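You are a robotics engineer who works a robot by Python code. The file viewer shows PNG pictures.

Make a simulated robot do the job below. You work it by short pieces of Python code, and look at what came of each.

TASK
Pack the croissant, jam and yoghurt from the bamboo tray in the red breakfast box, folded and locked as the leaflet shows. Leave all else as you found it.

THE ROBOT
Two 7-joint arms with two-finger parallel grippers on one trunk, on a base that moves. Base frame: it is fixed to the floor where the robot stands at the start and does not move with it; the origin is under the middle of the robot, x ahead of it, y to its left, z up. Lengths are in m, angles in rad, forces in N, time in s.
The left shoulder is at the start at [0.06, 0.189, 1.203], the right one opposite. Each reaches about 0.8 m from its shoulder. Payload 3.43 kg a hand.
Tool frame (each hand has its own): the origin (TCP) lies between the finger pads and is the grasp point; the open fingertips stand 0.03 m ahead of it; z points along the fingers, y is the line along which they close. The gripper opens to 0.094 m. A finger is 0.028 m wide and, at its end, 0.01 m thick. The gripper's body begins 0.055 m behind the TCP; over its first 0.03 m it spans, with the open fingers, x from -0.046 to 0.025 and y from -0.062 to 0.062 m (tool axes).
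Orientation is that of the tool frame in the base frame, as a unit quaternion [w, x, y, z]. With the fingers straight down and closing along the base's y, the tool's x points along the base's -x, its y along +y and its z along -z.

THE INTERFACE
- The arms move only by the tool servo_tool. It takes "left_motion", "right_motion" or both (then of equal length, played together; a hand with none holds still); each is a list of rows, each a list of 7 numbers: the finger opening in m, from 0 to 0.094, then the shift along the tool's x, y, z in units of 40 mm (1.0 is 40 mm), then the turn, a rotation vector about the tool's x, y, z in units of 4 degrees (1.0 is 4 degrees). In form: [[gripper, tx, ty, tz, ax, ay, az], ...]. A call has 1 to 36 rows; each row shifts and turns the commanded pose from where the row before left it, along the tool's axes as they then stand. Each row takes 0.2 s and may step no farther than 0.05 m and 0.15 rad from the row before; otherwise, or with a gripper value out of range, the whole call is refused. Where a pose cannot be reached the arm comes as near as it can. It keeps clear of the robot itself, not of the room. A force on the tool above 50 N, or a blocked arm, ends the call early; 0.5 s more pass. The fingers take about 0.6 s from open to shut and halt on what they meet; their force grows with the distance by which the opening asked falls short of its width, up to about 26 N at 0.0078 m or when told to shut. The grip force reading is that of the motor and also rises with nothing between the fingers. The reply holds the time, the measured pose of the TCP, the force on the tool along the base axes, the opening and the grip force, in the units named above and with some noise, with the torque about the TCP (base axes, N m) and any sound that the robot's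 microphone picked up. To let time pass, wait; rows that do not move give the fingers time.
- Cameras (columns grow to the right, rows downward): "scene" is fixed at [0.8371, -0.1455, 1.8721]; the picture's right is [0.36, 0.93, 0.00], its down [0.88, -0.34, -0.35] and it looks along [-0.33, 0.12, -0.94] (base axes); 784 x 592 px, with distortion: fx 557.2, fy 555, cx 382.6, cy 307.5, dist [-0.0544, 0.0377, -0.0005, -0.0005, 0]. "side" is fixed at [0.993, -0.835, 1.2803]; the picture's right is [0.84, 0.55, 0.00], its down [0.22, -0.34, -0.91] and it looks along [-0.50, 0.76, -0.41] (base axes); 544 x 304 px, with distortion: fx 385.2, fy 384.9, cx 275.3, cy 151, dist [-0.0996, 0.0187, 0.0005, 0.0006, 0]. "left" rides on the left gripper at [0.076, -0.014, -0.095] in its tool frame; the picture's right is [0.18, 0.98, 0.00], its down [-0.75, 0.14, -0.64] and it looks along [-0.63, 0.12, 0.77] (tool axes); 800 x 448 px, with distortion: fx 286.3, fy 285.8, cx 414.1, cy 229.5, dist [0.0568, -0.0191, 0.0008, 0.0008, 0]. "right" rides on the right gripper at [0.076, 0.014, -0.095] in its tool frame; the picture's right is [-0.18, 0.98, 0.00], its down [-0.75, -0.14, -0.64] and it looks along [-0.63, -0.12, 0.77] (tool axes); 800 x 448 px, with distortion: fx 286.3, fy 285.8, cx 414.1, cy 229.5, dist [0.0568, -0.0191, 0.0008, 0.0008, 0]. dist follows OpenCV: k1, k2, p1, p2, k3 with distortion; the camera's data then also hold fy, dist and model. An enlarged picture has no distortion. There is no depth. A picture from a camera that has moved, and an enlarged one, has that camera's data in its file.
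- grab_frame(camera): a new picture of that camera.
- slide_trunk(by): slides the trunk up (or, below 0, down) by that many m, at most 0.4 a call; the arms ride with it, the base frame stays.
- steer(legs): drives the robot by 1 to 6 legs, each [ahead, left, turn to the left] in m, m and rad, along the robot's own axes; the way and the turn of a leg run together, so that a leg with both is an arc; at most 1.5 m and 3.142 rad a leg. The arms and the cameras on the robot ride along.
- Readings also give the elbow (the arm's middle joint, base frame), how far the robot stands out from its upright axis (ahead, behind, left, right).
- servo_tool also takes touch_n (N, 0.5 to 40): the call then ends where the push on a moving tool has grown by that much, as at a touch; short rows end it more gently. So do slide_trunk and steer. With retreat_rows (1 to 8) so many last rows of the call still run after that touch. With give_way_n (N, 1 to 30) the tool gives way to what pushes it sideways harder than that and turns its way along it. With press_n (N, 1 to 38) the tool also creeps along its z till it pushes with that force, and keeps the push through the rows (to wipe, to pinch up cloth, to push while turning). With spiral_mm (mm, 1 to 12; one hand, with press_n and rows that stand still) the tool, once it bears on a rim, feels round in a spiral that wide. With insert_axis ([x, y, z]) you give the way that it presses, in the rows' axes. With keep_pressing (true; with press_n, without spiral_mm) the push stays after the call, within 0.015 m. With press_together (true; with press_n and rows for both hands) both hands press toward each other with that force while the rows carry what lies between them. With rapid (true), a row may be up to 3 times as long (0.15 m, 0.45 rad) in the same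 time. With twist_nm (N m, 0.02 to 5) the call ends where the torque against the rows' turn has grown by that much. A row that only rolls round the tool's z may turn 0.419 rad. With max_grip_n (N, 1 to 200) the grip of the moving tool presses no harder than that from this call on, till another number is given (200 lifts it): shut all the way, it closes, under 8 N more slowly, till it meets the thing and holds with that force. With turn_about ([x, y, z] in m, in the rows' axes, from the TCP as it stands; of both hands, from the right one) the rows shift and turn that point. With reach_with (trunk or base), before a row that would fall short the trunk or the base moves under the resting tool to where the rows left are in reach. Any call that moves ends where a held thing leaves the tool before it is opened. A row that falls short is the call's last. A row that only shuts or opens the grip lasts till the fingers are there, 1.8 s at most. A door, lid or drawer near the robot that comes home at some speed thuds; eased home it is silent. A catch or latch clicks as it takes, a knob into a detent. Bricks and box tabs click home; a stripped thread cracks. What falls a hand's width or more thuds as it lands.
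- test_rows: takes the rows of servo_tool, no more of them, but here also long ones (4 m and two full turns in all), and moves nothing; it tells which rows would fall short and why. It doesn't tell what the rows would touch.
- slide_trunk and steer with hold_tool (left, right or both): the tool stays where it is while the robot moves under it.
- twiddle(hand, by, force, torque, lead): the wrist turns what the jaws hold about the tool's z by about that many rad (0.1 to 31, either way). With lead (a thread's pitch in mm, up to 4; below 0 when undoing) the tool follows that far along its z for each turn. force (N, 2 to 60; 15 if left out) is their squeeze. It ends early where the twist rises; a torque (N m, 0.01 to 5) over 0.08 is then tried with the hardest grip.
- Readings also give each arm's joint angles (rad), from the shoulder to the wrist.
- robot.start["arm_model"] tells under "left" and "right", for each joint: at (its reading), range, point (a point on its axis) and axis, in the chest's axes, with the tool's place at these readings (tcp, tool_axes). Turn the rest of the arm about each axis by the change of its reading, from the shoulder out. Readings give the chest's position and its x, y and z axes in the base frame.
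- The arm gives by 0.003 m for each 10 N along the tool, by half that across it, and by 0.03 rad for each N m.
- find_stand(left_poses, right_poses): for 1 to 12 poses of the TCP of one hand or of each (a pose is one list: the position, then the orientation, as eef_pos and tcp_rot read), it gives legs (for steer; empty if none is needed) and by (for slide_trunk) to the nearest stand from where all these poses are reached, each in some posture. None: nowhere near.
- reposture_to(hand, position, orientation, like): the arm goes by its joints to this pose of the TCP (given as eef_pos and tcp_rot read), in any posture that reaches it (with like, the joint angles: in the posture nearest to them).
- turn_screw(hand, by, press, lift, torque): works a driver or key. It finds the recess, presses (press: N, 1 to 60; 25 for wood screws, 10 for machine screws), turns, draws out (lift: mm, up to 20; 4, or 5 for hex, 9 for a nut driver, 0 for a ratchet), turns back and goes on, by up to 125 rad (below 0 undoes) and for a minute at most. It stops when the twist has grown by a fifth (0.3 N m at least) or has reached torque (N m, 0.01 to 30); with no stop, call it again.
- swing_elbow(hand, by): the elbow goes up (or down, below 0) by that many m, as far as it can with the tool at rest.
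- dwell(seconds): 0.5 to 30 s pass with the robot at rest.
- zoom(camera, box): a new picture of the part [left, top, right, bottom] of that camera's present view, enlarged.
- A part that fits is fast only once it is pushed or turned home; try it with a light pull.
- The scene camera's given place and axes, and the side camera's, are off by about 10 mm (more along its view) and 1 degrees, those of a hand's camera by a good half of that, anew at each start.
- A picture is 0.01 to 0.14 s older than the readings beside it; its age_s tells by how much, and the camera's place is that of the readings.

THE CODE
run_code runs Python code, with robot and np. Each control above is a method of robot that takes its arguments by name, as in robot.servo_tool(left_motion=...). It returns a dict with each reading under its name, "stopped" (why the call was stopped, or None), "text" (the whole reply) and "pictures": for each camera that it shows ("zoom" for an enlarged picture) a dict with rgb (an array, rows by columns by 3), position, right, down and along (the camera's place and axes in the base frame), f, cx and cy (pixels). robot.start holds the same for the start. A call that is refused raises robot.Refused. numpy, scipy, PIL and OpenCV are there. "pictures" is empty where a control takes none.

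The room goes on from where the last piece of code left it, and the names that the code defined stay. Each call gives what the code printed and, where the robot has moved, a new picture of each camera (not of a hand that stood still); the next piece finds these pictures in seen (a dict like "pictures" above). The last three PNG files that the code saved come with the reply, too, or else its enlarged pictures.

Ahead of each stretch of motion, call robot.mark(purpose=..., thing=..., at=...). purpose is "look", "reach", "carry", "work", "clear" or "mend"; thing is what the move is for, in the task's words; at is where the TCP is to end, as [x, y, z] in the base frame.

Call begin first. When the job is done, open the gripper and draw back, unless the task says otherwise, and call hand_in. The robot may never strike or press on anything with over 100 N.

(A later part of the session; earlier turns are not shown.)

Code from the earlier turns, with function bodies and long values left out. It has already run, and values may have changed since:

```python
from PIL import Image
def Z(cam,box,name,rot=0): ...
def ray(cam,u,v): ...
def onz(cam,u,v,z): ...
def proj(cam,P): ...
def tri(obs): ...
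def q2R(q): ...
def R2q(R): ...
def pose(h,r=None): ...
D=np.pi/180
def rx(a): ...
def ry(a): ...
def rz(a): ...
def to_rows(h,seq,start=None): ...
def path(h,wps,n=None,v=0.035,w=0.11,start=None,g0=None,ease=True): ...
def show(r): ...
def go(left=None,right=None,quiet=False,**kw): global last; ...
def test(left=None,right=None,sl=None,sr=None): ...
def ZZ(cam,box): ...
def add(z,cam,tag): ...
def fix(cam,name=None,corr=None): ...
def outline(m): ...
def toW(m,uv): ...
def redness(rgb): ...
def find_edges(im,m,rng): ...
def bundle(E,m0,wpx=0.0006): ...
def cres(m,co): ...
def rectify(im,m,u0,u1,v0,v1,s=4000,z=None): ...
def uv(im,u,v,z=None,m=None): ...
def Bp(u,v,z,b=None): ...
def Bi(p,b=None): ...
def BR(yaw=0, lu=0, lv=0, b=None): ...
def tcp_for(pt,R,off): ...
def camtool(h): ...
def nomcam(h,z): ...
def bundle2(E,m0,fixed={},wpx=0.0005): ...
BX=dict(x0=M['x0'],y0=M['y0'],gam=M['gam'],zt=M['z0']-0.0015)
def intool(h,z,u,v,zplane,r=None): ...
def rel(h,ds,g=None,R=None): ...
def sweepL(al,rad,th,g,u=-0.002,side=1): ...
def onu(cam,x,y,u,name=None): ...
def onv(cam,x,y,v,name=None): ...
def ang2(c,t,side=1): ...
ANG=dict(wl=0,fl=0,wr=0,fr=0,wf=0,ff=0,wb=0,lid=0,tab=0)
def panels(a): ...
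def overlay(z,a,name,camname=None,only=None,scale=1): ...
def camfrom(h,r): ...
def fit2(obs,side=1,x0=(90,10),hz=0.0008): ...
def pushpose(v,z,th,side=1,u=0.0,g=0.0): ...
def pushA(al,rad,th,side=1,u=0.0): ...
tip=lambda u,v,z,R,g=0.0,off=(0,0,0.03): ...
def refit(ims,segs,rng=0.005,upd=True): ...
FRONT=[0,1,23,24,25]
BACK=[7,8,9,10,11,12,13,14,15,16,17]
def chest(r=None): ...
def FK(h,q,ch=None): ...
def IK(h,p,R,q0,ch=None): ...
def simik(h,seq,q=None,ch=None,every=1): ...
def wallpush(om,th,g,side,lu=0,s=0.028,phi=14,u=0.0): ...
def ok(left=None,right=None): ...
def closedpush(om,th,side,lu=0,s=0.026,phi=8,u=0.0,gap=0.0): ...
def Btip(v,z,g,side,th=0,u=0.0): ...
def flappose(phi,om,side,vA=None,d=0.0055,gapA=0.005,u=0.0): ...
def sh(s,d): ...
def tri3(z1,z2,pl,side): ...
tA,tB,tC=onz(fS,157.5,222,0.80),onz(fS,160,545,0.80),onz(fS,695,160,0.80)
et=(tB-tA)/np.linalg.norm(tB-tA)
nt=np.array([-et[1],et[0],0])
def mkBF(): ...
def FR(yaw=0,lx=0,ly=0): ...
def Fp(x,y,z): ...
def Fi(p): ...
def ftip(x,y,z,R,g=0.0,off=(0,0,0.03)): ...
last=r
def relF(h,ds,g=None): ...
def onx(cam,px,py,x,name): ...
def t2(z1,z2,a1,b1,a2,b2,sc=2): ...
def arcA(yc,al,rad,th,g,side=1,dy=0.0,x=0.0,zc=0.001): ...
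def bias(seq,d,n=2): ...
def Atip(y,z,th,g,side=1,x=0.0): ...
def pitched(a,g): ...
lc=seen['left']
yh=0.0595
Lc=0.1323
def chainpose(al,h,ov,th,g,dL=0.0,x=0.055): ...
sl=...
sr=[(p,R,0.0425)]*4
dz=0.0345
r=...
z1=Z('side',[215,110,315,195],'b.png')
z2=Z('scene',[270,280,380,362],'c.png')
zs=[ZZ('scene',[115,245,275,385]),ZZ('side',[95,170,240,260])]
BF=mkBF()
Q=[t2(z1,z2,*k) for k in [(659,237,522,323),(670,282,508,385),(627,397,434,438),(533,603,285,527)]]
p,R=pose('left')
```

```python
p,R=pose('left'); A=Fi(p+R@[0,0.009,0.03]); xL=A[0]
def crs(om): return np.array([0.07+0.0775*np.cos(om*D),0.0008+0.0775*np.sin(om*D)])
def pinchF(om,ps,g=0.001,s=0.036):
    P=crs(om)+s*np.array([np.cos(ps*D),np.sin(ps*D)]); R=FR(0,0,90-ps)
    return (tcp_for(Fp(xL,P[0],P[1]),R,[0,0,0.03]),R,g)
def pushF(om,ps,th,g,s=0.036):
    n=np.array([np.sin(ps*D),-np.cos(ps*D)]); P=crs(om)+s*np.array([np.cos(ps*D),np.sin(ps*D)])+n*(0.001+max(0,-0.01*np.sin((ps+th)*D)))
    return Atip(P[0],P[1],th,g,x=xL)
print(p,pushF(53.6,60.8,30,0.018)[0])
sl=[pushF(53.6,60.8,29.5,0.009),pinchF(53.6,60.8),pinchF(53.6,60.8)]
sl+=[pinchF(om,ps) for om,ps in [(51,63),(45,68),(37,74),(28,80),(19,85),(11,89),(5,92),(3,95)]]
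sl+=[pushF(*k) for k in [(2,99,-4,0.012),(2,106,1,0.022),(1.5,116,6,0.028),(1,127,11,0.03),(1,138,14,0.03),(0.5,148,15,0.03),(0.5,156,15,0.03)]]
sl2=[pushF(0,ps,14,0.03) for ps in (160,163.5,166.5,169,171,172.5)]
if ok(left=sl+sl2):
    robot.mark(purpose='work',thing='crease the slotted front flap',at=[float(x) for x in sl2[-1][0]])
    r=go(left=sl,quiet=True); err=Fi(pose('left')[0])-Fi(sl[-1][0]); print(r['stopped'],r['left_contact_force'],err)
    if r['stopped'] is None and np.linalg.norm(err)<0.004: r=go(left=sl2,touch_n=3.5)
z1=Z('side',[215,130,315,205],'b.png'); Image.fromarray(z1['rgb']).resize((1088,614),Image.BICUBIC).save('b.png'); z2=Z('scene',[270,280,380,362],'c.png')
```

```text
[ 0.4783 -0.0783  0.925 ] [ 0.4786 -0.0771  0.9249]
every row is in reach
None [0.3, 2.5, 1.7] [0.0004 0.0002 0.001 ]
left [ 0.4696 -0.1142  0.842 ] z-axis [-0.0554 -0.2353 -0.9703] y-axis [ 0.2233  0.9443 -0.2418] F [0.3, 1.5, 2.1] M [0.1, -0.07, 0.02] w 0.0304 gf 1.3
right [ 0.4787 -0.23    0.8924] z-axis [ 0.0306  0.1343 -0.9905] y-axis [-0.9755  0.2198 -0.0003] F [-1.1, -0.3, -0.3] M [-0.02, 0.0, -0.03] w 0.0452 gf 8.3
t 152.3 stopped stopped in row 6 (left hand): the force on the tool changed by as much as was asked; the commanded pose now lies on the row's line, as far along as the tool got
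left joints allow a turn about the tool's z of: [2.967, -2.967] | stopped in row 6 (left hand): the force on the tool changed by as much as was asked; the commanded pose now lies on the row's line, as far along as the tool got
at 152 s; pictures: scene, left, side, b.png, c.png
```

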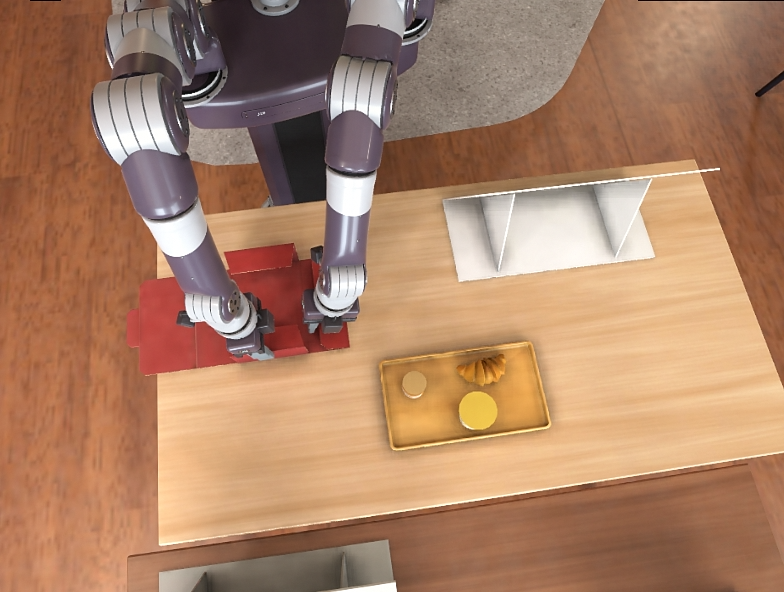

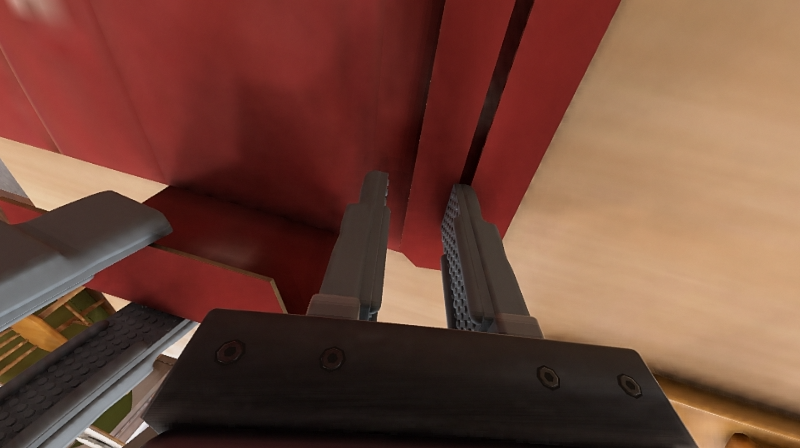

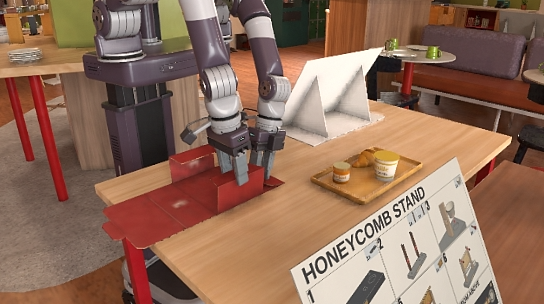

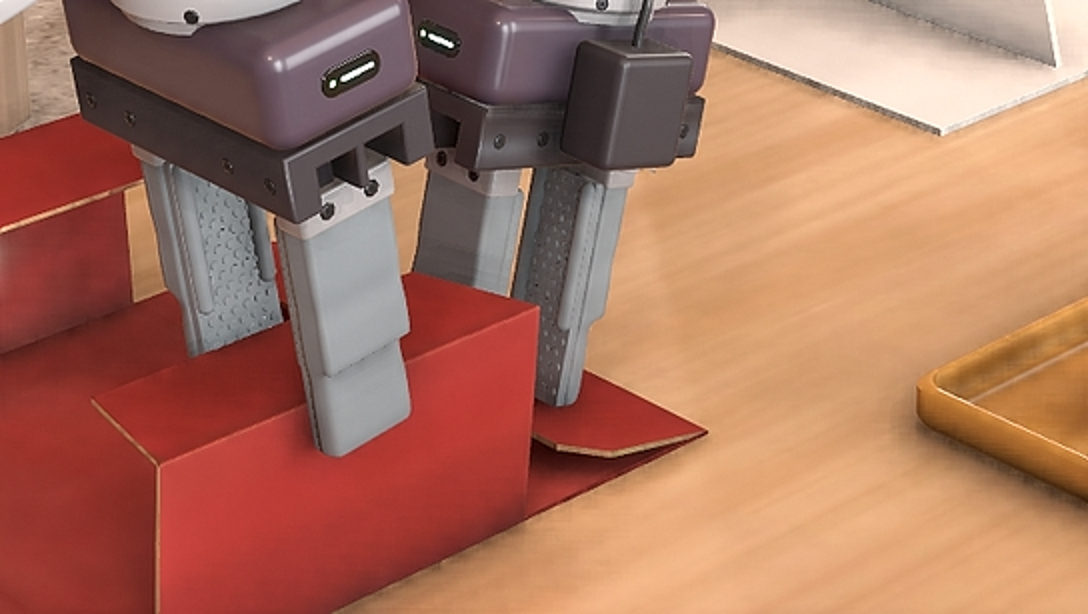

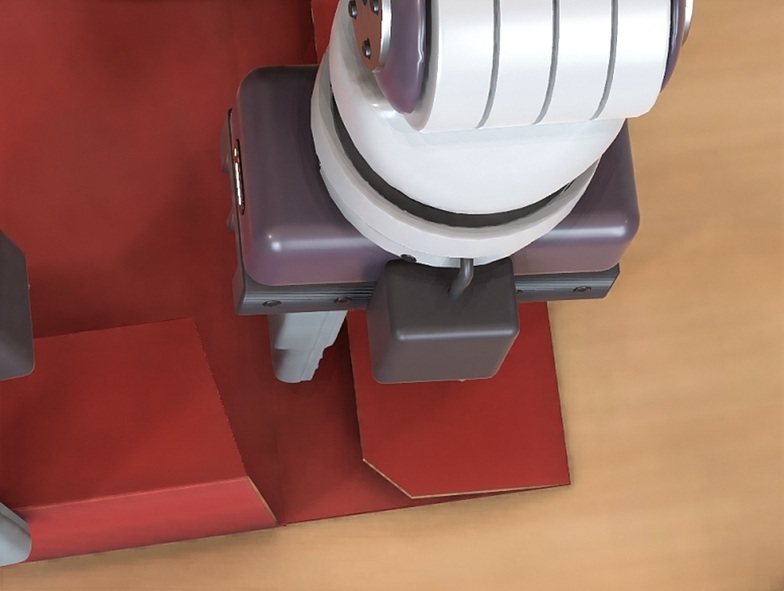

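```python
sl=[pushF(0,ps,th,g) for ps,th,g in [(163,14,.03),(150,14,.03),(135,13,.03),(119,11,.03),(103,8,.03),(89,6,.026),(80,4,.02)]]
sl+=path('left',[ftip(0.035,0.145,0.068,FR(0,0,2),0.006),ftip(0.01,0.10,0.072,FR(),0.0),ftip(0,0.04,0.05,FR(),0.0),ftip(0,0.03,0.010,FR(),0.0)],start=sl[-1][:2],g0=sl[-1][2],n=16)
p,R=pose('right')
TH=28
def tabpose(ps,ov,th,g,dL=0.0,x=0.0,yc=0.2602,zc=0.0006):
    P=np.array([yc+(0.0245+dL)*np.cos(ps*D),zc+(0.0245+dL)*np.sin(ps*D)])+0.001*np.array([np.sin(ps*D),-np.cos(ps*D)]); A=P-ov*np.array([np.sin(th*D),np.cos(th*D)])
    return Atip(A[0],A[1],th,g,-1,x=x)
sr=[(p,R,0.055),(p+[0,0,0.004],R,0.064)]
sr+=path('right',[(p+[0,-0.004,0.04],R,0.064),ftip(0.075,-0.11,0.105,FR(58,0,-12),0.05),ftip(0.04,-0.23,0.075,FR(22,0,-20),0.04),Atip(0.295,0.025,TH,0.03,-1),Atip(0.289,-0.005,TH,0.03,-1)],start=sr[-1][:2],g0=0.064,n=21)
print(len(sl),len(sr)); simik('right',sr,every=4)
if ok(left=sl,right=sr):
    robot.mark(purpose='reach',thing='tab of the lid',at=[float(x) for x in sr[-1][0]])
    r=go(left=sl,right=sr)
```

```text
23 23
0 [ 0.16  1.03  0.01  1.74  0.39  0.37 -1.87] 0.0 0.0
4 [ 0.2   0.94 -0.02  1.8   0.35  0.45 -1.78] 0.0 0.0
8 [ 0.4   0.94 -0.02  1.8   0.41  0.5  -1.66] 0.0 0.0
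12 [ 0.62  1.   -0.04  1.74  0.44  0.61 -1.52] 0.0 0.0
16 [ 0.82  1.12 -0.05  1.62  0.45  0.72 -1.35] 0.0 0.0
20 [ 1.01  1.31 -0.07  1.44  0.45  0.88 -1.15] 0.0 0.0
every row is in reach
left [ 0.4046 -0.1754  0.8437] z-axis [-0.0018  0.0022 -1.    ] y-axis [0.2225 0.9749 0.0018] F [-0.1, -0.4, 1.5] M [-0.01, 0.04, 0.01] w 0.0 gf 19.3
right [ 0.3329 -0.4885  0.8365] z-axis [ 0.1004  0.4647 -0.8798] y-axis [0.2021 0.8563 0.4754] F [-0.7, 1.2, 0.2] M [-0.03, -0.01, 0.0] w 0.0306 gf 0.0
t 157.4 stopped stopped in row 23 (left hand): the held thing left the tool; the commanded pose is now the measured one
left joints allow a turn about the tool's z of: [3.491, -2.269] | right joints allow a turn about the tool's z of: [4.014, -1.745] | stopped in row 23 (left hand): the held thing left the tool; the commanded pose is now the measured one
at 157 s; pictures: scene, right, left, side
```

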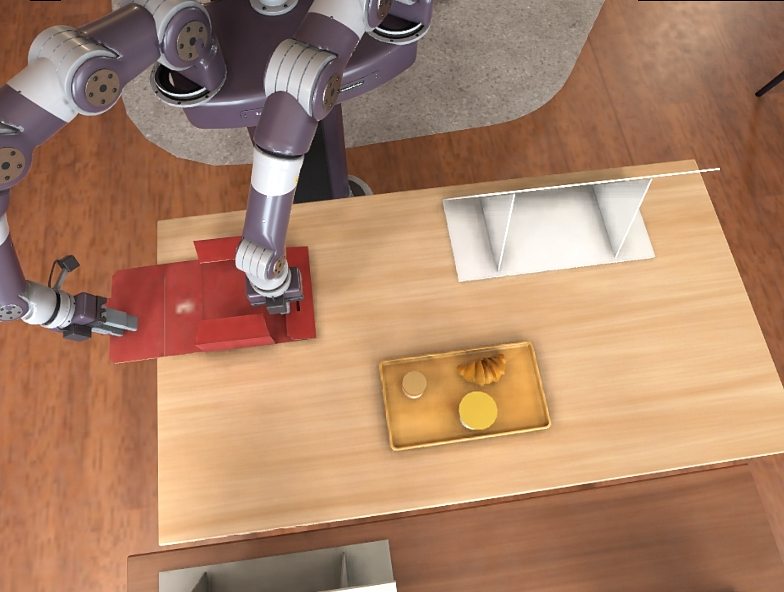

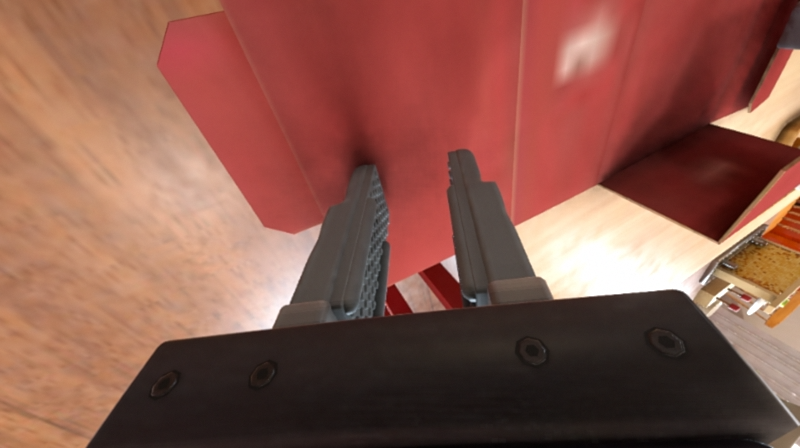

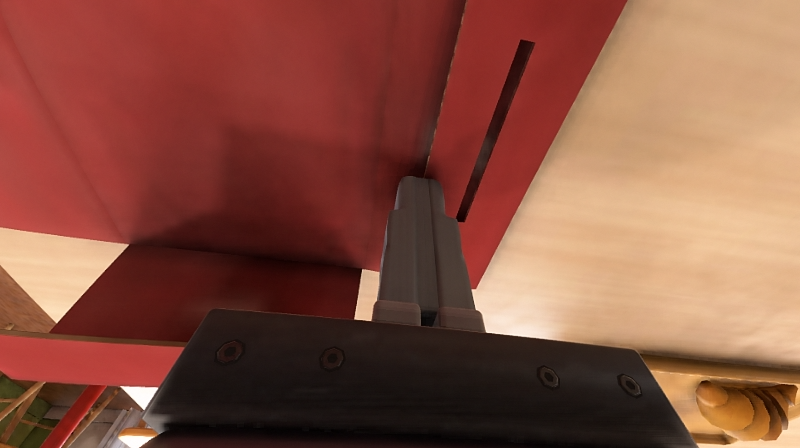

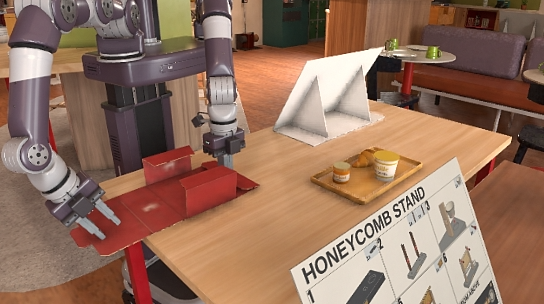

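```python
z1=Z('side',[130,135,275,235],'b.png'); Image.fromarray(z1['rgb']).resize((1088,614),Image.BICUBIC).save('b.png'); z2=Z('scene',[180,228,330,362],'c.png')
z3=Z('side',[55,180,185,265],'a.png'); Image.fromarray(z3['rgb']).resize((1088,614),Image.BICUBIC).save('a.png')
print(Fi(pose('left')[0]-[0,0,0.03]))
```

```text
[-0.0007  0.0292  0.0134]
at 158 s; pictures: b.png, c.png, a.png
```

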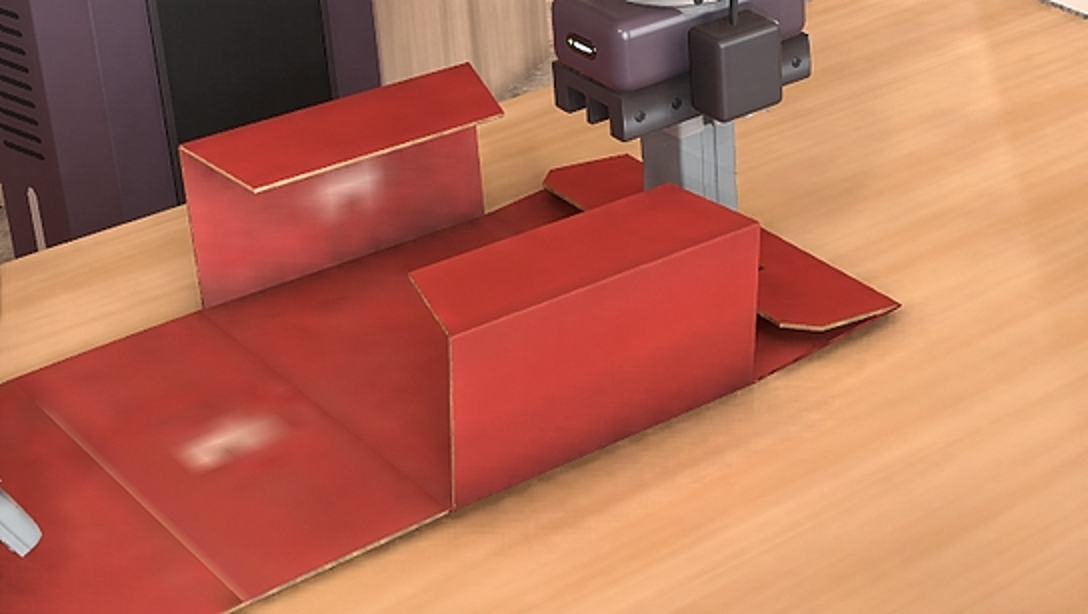

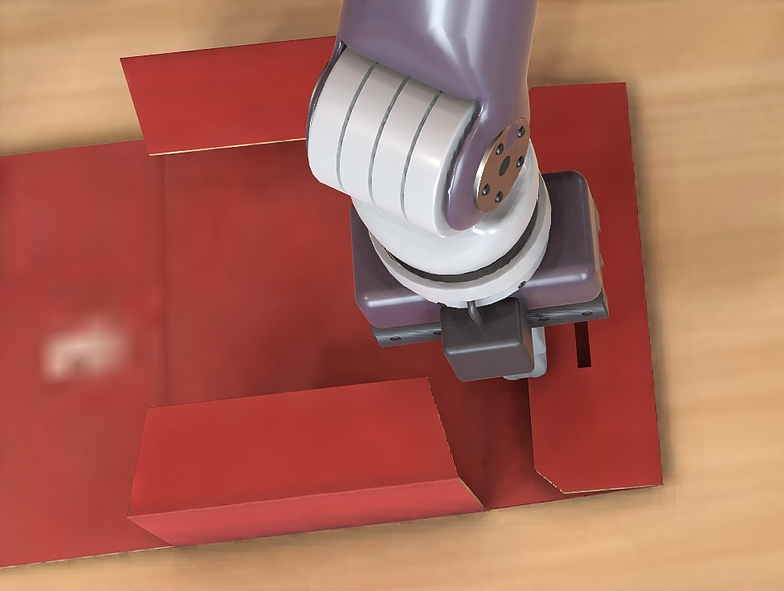

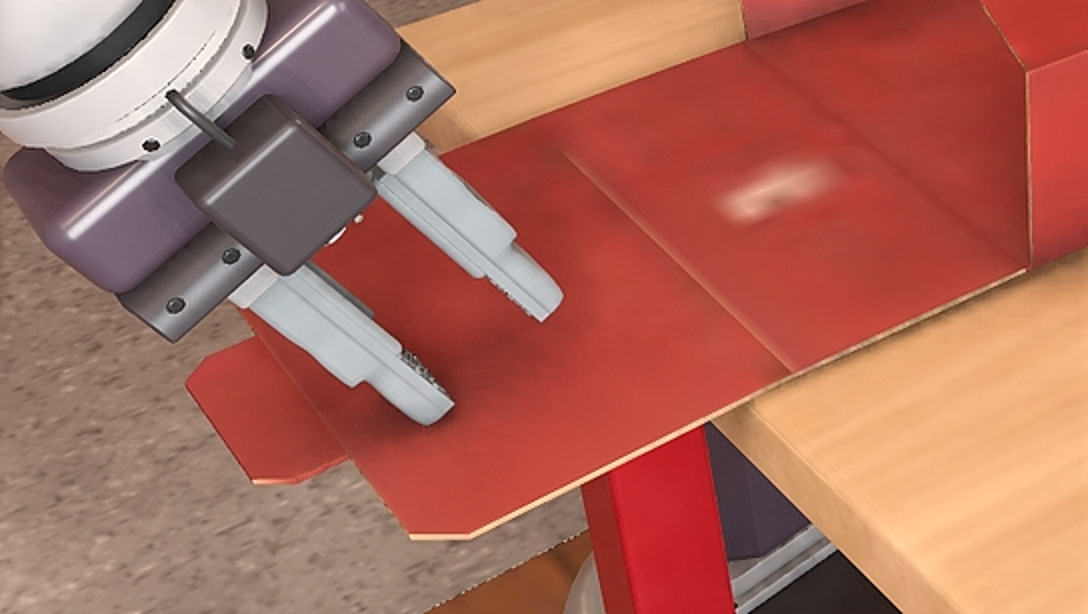

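```python
nm=['far rear base','far front base','front crease far','flap tip far','near flap tip rear','near crease rear','far flap tip rear','far crease rear']
Q=[t2(z1,z2,*k) for k in [(453,511,171,546),(755,379,485,510),(901,306,662,485),(780,325,536,470),(256,190,150,155),(181,147,121,58),(411,274,147,408),(451,337,127,516)]]
for n_,q in zip(nm,Q): print(n_,q)
a_,b_=Q[0][0],Q[2][0]; dg=-np.arctan2(b_[0]-a_[0],b_[1]-a_[1]); print(dg/D)
mid=(Q[0][0]+Q[1][0])/2; c=mid-0.1005*np.array([np.cos(dg),np.sin(dg),0]); print(c)
w=Fp(*c); BX.update(x0=w[0],y0=w[1],gam=BX['gam']+dg); BF=mkBF()
print(BX, Fi(pose('left')[0]-[0,0,0.03]),'table edge',[Fi(tA+et*k)[:2] for k in (0.13,0.33)])
ANG.update(wl=86,fl=91,wr=88,fr=103,wf=3,ff=167)
overlay(z2,ANG,'c.png','scene'); overlay(z1,ANG,'b.png','side',scale=2)
```

```text
far rear base (array([ 0.0698, -0.1316,  0.003 ]), [0.001, 0.001])
far front base (array([0.0717, 0.0063, 0.0025]), [0.0005, 0.0005])
front crease far (array([0.0714, 0.0852, 0.0053]), [0.0, 0.0])
flap tip far (array([0.0587, 0.0309, 0.0119]), [0.0003, 0.0003])
near flap tip rear (array([-0.0886, -0.1167,  0.0703]), [0.0003, 0.0003])
near crease rear (array([-0.1339, -0.1258,  0.0768]), [0.0007, 0.0007])
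far flap tip rear (array([ 0.033 , -0.1179,  0.0807]), [0.0006, 0.0006])
far crease rear (array([ 0.0774, -0.1286,  0.0772]), [0.0003, 0.0003])
-0.43617996971800194
[-0.0297 -0.0619  0.0028]
{'x0': np.float64(0.355697176365775), 'y0': np.float64(-0.25750816885681416), 'gam': np.float64(-1.8066667653166013), 'zt': 0.8003} [0.0284 0.0913 0.0134] table edge [array([-0.0723, -0.163 ]), array([ 0.1277, -0.1612])]
at 158 s; pictures: c.png, b.png
```

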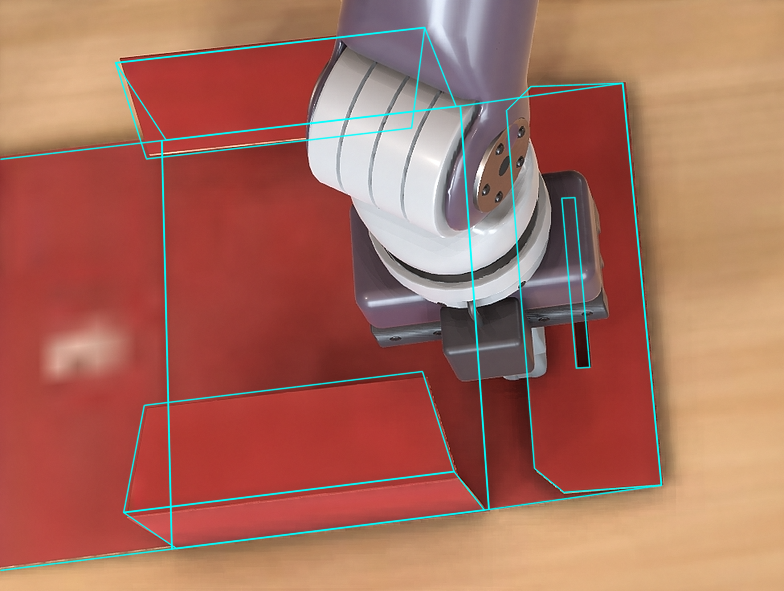

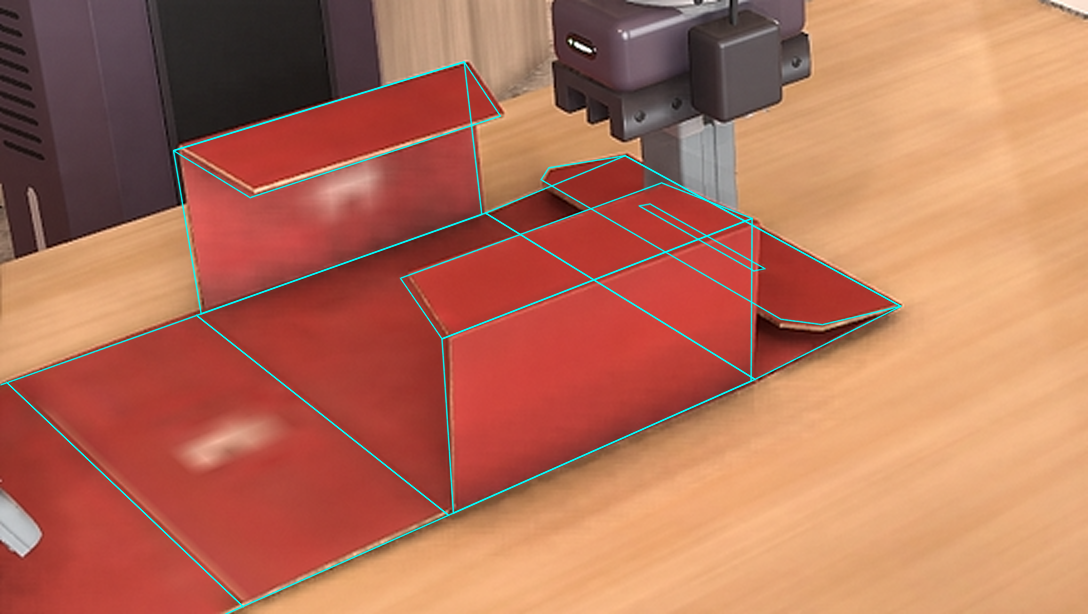

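```python
show(last)
zs=Z('scene',[130,110,470,370],'a.png')
zd=Z('side',[120,60,420,230],'b.png')
s=robot.grab_frame(camera='scene')['pictures']['scene']; Image.fromarray(s['rgb']).save('c.png')
```

```text
left [ 0.4046 -0.1754  0.8437] z-axis [-0.0018  0.0022 -1.    ] y-axis [0.2225 0.9749 0.0018] F [-0.1, -0.4, 1.5] M [-0.01, 0.04, 0.01] w 0.0 gf 19.3
right [ 0.3329 -0.4885  0.8365] z-axis [ 0.1004  0.4647 -0.8798] y-axis [0.2021 0.8563 0.4754] F [-0.7, 1.2, 0.2] M [-0.03, -0.01, 0.0] w 0.0306 gf 0.0
t 157.4 stopped stopped in row 23 (left hand): the held thing left the tool; the commanded pose is now the measured one
left joints allow a turn about the tool's z of: [3.491, -2.269] | right joints allow a turn about the tool's z of: [4.014, -1.745] | stopped in row 23 (left hand): the held thing left the tool; the commanded pose is now the measured one
at 158 s; pictures: a.png, b.png, c.png
```

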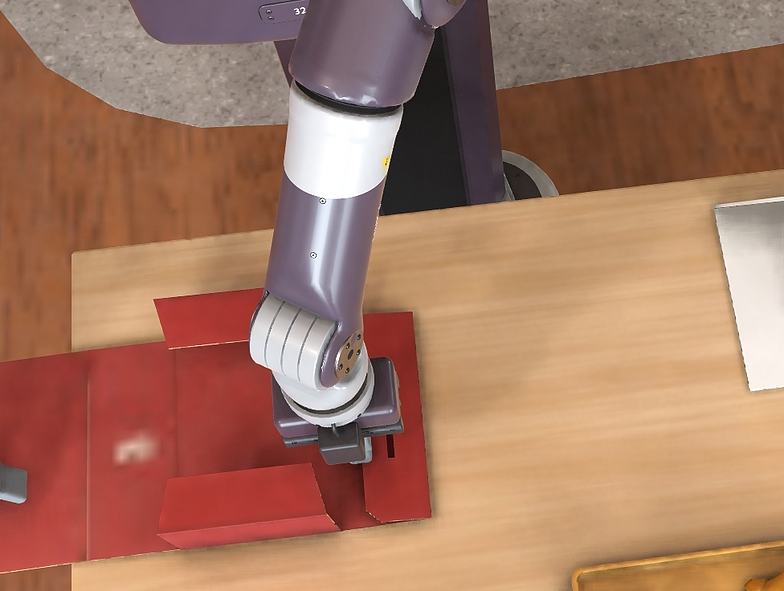

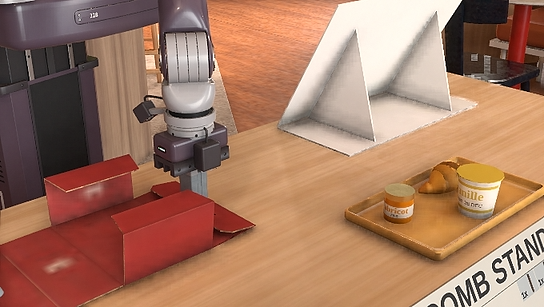

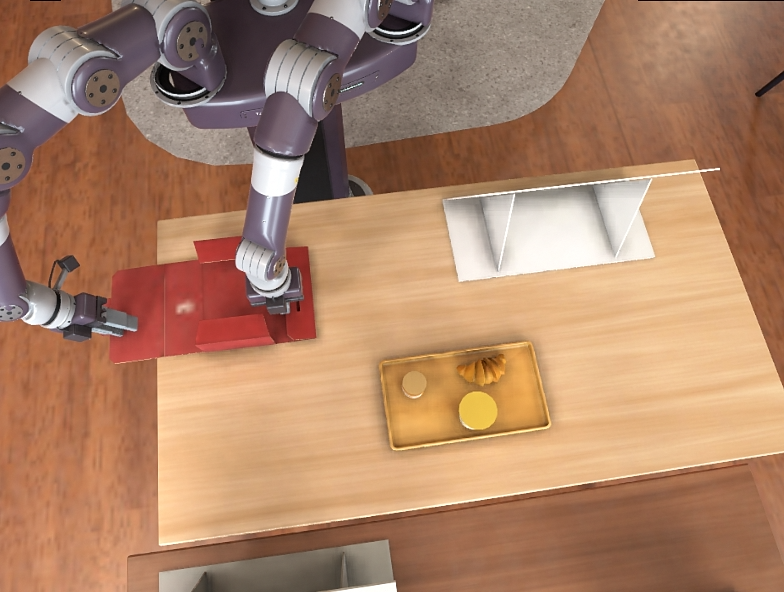

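```python
z1=Z('side',[195,140,275,200],'a.png')
z2=Z('scene',[230,260,330,350],'b.png')
l=robot.grab_frame(camera='left')['pictures']['left']; Image.fromarray(l['rgb']).save('c.png')
p,R=pose('left'); print(Fi(p+R@[0,0,0.03]), (rz(BF['gam']).T@R).round(3))
p,R=pose('right'); print(Fi(p+R@[0,-0.015,0.03]), (rz(BF['gam']).T@R).round(3))
print(last['text'])
```

```text
[0.0283 0.0913 0.0134] [[-1.    -0.011 -0.002]
 [-0.011  1.     0.002]
 [ 0.002  0.002 -1.   ]]
[ 0.0315 -0.2289  0.0027] [[-1.    -0.004 -0.011]
 [-0.008  0.88   0.475]
 [ 0.008  0.475 -0.88 ]]
t: 157.4
left_eef_pos: [0.4046, -0.1754, 0.8437]
left_tcp_rot: [-0.001, 0.112, 0.994, 0.001]
left_contact_force: [-0.1, -0.4, 1.5]
left_moment: [-0.01, 0.04, 0.01]
left_width: 0.0
left_grip_force: 19.3
left_joint angles: [-0.81, 1.178, 0.323, 0.984, 0.002, 0.656, 0.583]
left_elbow: [0.2692, -0.0324, 1.2416]
right_eef_pos: [0.3329, -0.4885, 0.8365]
right_tcp_rot: [0.024, 0.111, 0.963, 0.244]
right_contact_force: [-0.7, 1.2, 0.2]
right_moment: [-0.03, -0.01, 0.0]
right_width: 0.0306
right_grip_force: 0.0
right_joint angles: [1.004, 1.337, -0.009, 1.367, 0.457, 0.864, -1.147]
right_elbow: [0.2295, -0.4568, 1.2489]
left joints allow a turn about the tool's z of: [3.491, -2.269]
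right joints allow a turn about the tool's z of: [4.014, -1.745]
trunk travel left (down, up): [-0.778, 0.212]
robot x, y, heading: [0.0002, 0.0019, 0.004]
stands out: [0.461, 0.253, 0.279, 0.637]
chest position: [0.0013, -0.0032, 1.2064]
chest axes: [[1.0, 0.0, -0.0012], [0.0, 1.0, 0.0024], [0.0012, -0.0024, 1.0]]
stopped in row 23 (left hand): the held thing left the tool; the commanded pose is now the measured one
at 158 s; pictures: a.png, b.png, c.png
```

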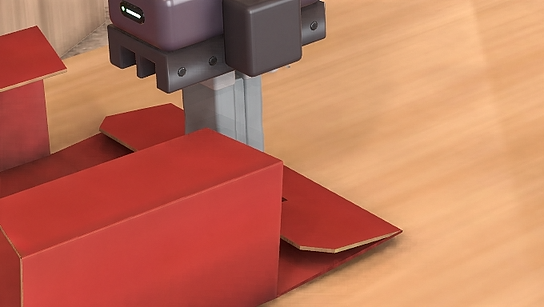

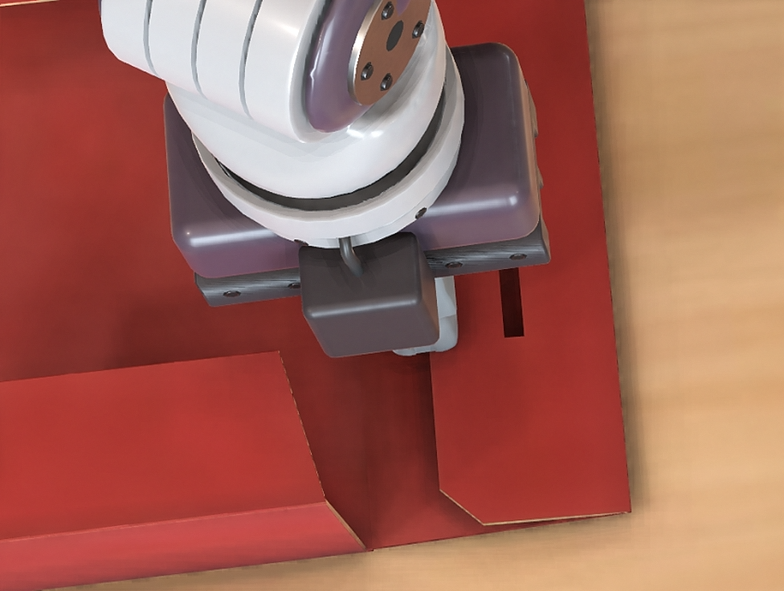

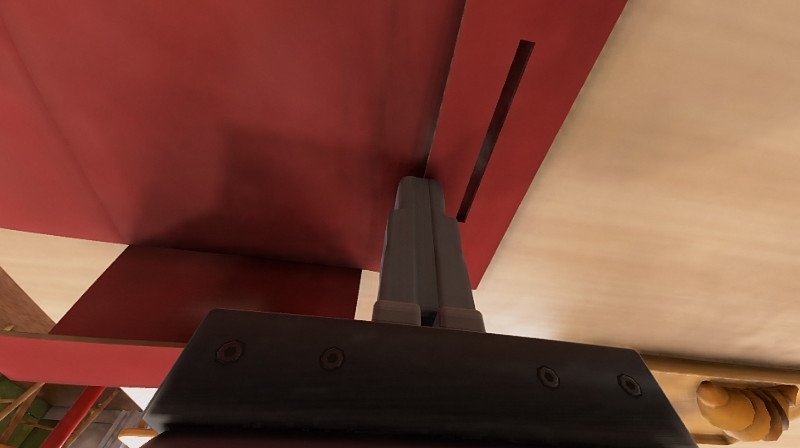

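```python
R0=FR(0,0,0)
def ftipP(om,ps): return crs(om)+0.055*np.array([np.cos(ps*D),np.sin(ps*D)])
wl_=[]
for om,ps,x in [(4,150,0.028),(7,130,0.028),(10,115,0.028),(13,105,0.028)]:
    P=ftipP(om,ps); wl_.append(ftip(x,P[0]-0.002,P[1],R0))
wl_+=[ftip(0.027,0.128,0.092,R0),ftip(0.02,0.095,0.098,R0),ftip(0.012,0.045,0.065,R0),ftip(0.01,0.03,0.012,R0)]
sl=path('left',wl_,v=0.02); print(len(sl))
def crb(om): return np.array([0.07+0.080*np.cos(om*D),0.0008+0.080*np.sin(om*D)])
def lidA(om,ph,th,g,x,ov=0.015):
    ps=om+ph; e=np.array([np.cos(ps*D),np.sin(ps*D)]); n=np.array([np.sin(ps*D),-np.cos(ps*D)])
    if ps<90-th: A=crb(om)+0.11*e+0.001*n-ov*np.array([np.sin(th*D),np.cos(th*D)])
    else: A=crb(om)+(0.11-ov)*e+0.001*n
    return Atip(A[0],A[1],th,g,-1,x=x)
for x in (0.066,-0.066):
    for th in (20,25,30,35):
        s=[lidA(0,0,th,0.06,x)]
        print(x,th,s[0][0].round(3),end=' '); test(right=path('right',s))
print(ok(left=sl))
```

```text
15
0.066 20 [ 0.364 -0.503  0.824] every row is in reach
0.066 25 [ 0.364 -0.505  0.826] every row is in reach
0.066 30 [ 0.363 -0.508  0.828] right hand would fall short: row 4 (row 4: joint 6 at its end (1 is at the shoulder); short by 0.011 m and 0.0 rad; another posture of the arm reaches the last pose; with reach_with the robot looks for a place from which the rows are in reach)
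0.066 35 [ 0.363 -0.51   0.83 ] right hand would fall short: row 2, 3, 4 (row 2: joint 6 at its end (1 is at the shoulder); short by 0.005 m and 0.017 rad; another posture of the arm reaches the last pose; with reach_with the robot looks for a place from which the rows are in reach)
-0.066 20 [ 0.236 -0.472  0.824] every row is in reach
-0.066 25 [ 0.236 -0.475  0.826] every row is in reach
-0.066 30 [ 0.235 -0.477  0.828] every row is in reach
-0.066 35 [ 0.234 -0.479  0.83 ] every row is in reach
every row is in reach
True
at 158 s; pictures: scene, side
```

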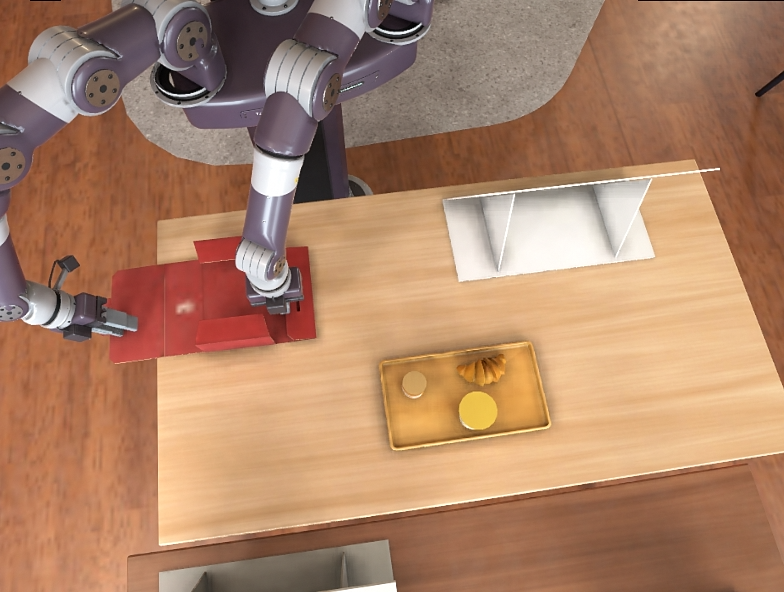

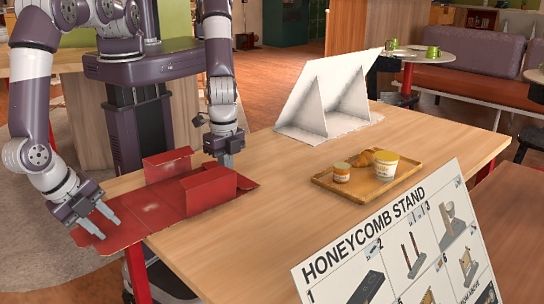

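```python
SW=[(0,0),(10,6),(22,13),(34,21),(40,32),(36,48),(26,62),(14,78),(5,95),(1,112),(0,134)]
for x,th in ((0.066,25),(-0.066,25),(-0.066,32)):
    w=[lidA(o,f,th,0.06,x) for o,f in SW]
    s=path('right',w,v=0.03); print(x,th,len(s),end=' '); test(right=s)
for q in w: print(Fi(q[0]+q[1]@[0,-0.03,0.03]).round(3),Fi(q[0]+q[1]@[0,0.03,0.03]).round(3),q[0].round(3))
print(tA,et,nt)
```

```text
0.066 25 14 every row is in reach
-0.066 25 16 every row is in reach
-0.066 32 16 every row is in reach
[-0.066 -0.252 -0.013] [-0.066 -0.201  0.019] [ 0.235 -0.478  0.829]
[-0.066 -0.247  0.031] [-0.066 -0.196  0.063] [ 0.236 -0.473  0.873]
[-0.066 -0.227  0.08 ] [-0.066 -0.176  0.112] [ 0.241 -0.453  0.922]
[-0.066 -0.192  0.122] [-0.066 -0.141  0.154] [ 0.249 -0.42   0.964]
[-0.066 -0.162  0.142] [-0.066 -0.111  0.174] [ 0.256 -0.39   0.984]
[-0.066 -0.146  0.142] [-0.066 -0.095  0.174] [ 0.26  -0.374  0.984]
[-0.066 -0.146  0.131] [-0.066 -0.095  0.163] [ 0.26  -0.375  0.972]
[-0.066 -0.145  0.115] [-0.066 -0.094  0.147] [ 0.26  -0.374  0.957]
[-0.066 -0.134  0.102] [-0.066 -0.083  0.133] [ 0.262 -0.363  0.943]
[-0.066 -0.114  0.09 ] [-0.066 -0.063  0.122] [ 0.267 -0.343  0.932]
[-0.066 -0.085  0.07 ] [-0.066 -0.034  0.102] [ 0.274 -0.315  0.911]
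[ 0.1206 -0.3698  0.8   ] [ 0.9743 -0.2253  0.    ] [0.2253 0.9743 0.    ]
at 158 s; pictures: scene, side
```

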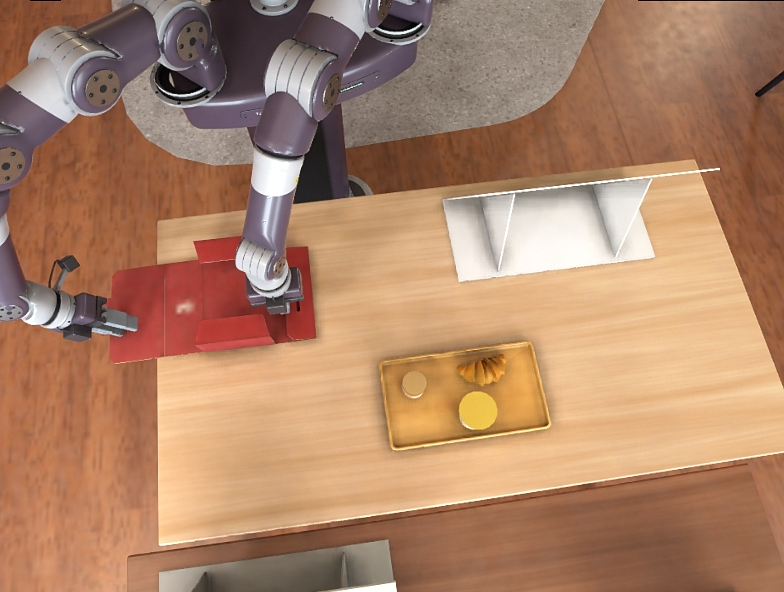

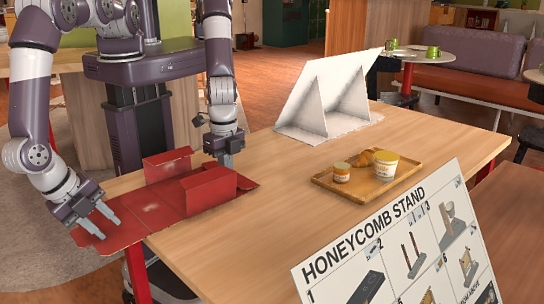

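```python
wr_=[Atip(0.231,0.014,29,0.036,-1,x=0.028),Atip(0.250,0.022,31,0.05,-1,x=-0.02),Atip(0.272,0.010,32,0.06,-1,x=-0.066)]
sr=path('right',wr_,n=len(sl))
if ok(left=sl,right=sr):
    robot.mark(purpose='mend',thing='front flap of the red breakfast box',at=[float(v) for v in sl[-1][0]])
    r=go(left=sl,right=sr,touch_n=None) if False else go(left=sl,right=sr)
    z1=Z('side',[60,120,290,260],'a.png'); z2=Z('scene',[70,200,340,400],'b.png')
```

```text
every row is in reach
left [ 0.3733 -0.2304  0.8419] z-axis [-0.0037  0.0025 -1.    ] y-axis [0.2324 0.9726 0.0015] F [0.0, 0.1, -0.4] M [0.04, 0.02, 0.0] w 0.0 gf 18.5
right [ 0.2302 -0.4964  0.8528] z-axis [ 0.1274  0.5136 -0.8485] y-axis [0.1929 0.8263 0.5291] F [-0.2, 0.1, -0.6] M [0.04, 0.01, -0.02] w 0.0598 gf 0.1
t 161.6 stopped None
left joints allow a turn about the tool's z of: [3.665, -2.269] | right joints allow a turn about the tool's z of: [4.189, -1.571]
at 162 s; pictures: scene, right, left, side, a.png, b.png
```

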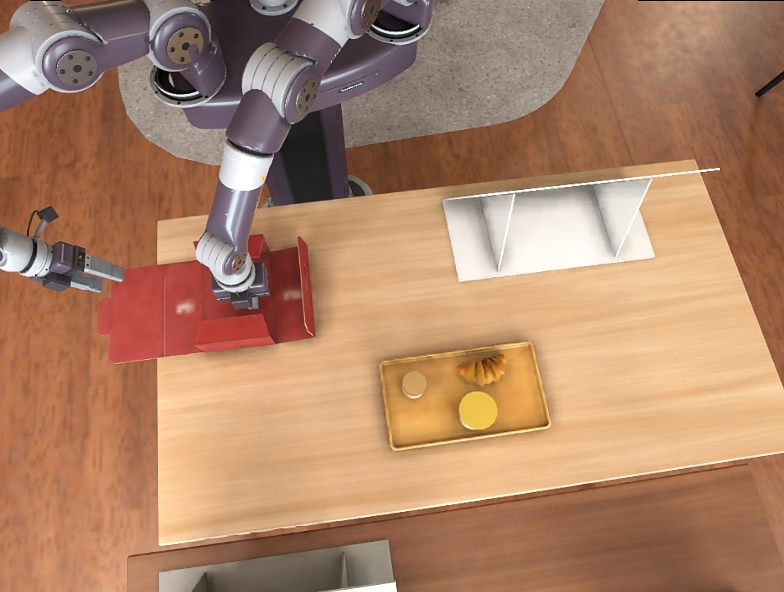

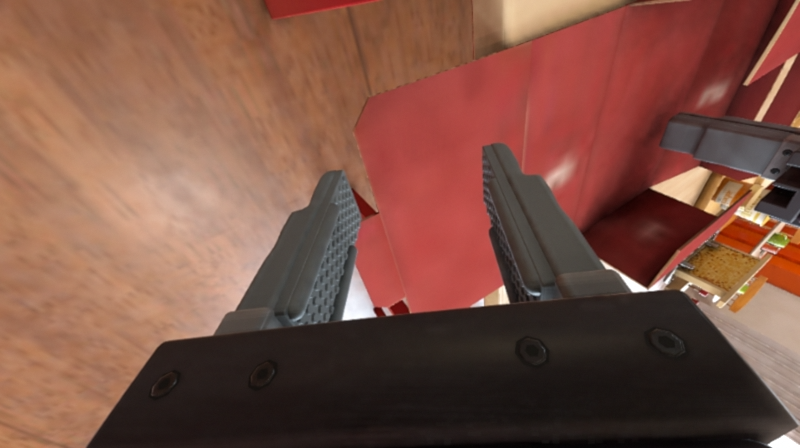

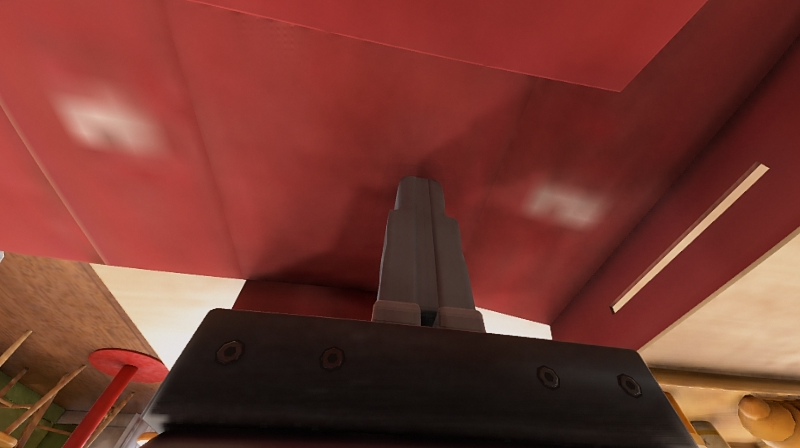

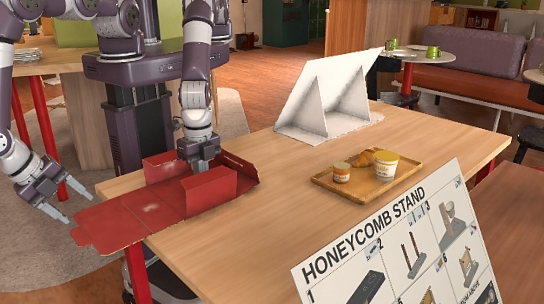

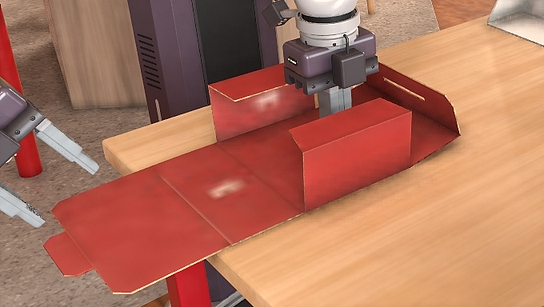

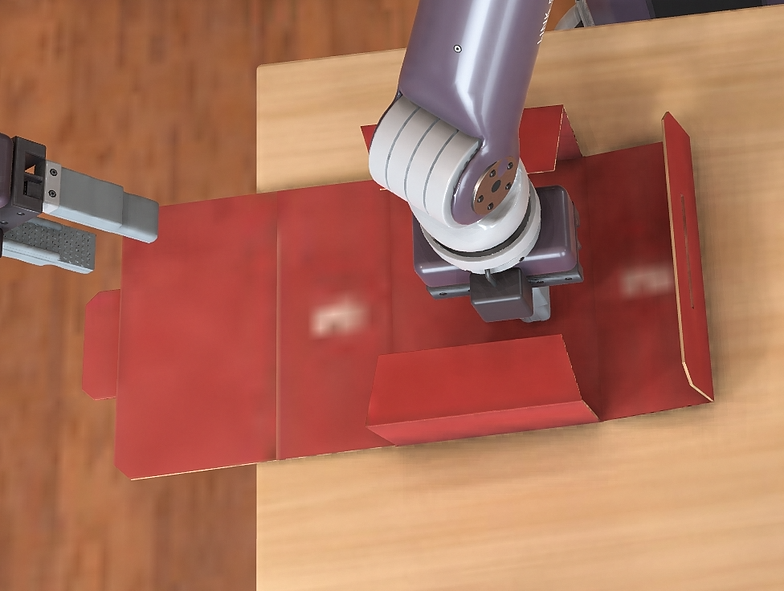

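```python
ims=[ZZ('scene',[150,230,290,370]),ZZ('scene',[90,250,210,370])]
print(BACK,FRONT)
refit(ims,BACK,upd=False)
ANG.update(wf=12,ff=98)
overlay(z1,ANG,'a.png','side',scale=2); overlay(z2,ANG,'b.png','scene',scale=1)
```

```text
[7, 8, 9, 10, 11, 12, 13, 14, 15, 16, 17] [0, 1, 23, 24, 25]
fit [ 0.3543 -0.2552 -1.802 ] n [33, 61] rms mm 0.43 shift [-0.0019 -0.0019] dgam 0.26797338960135486
at 162 s; pictures: a.png, b.png
```

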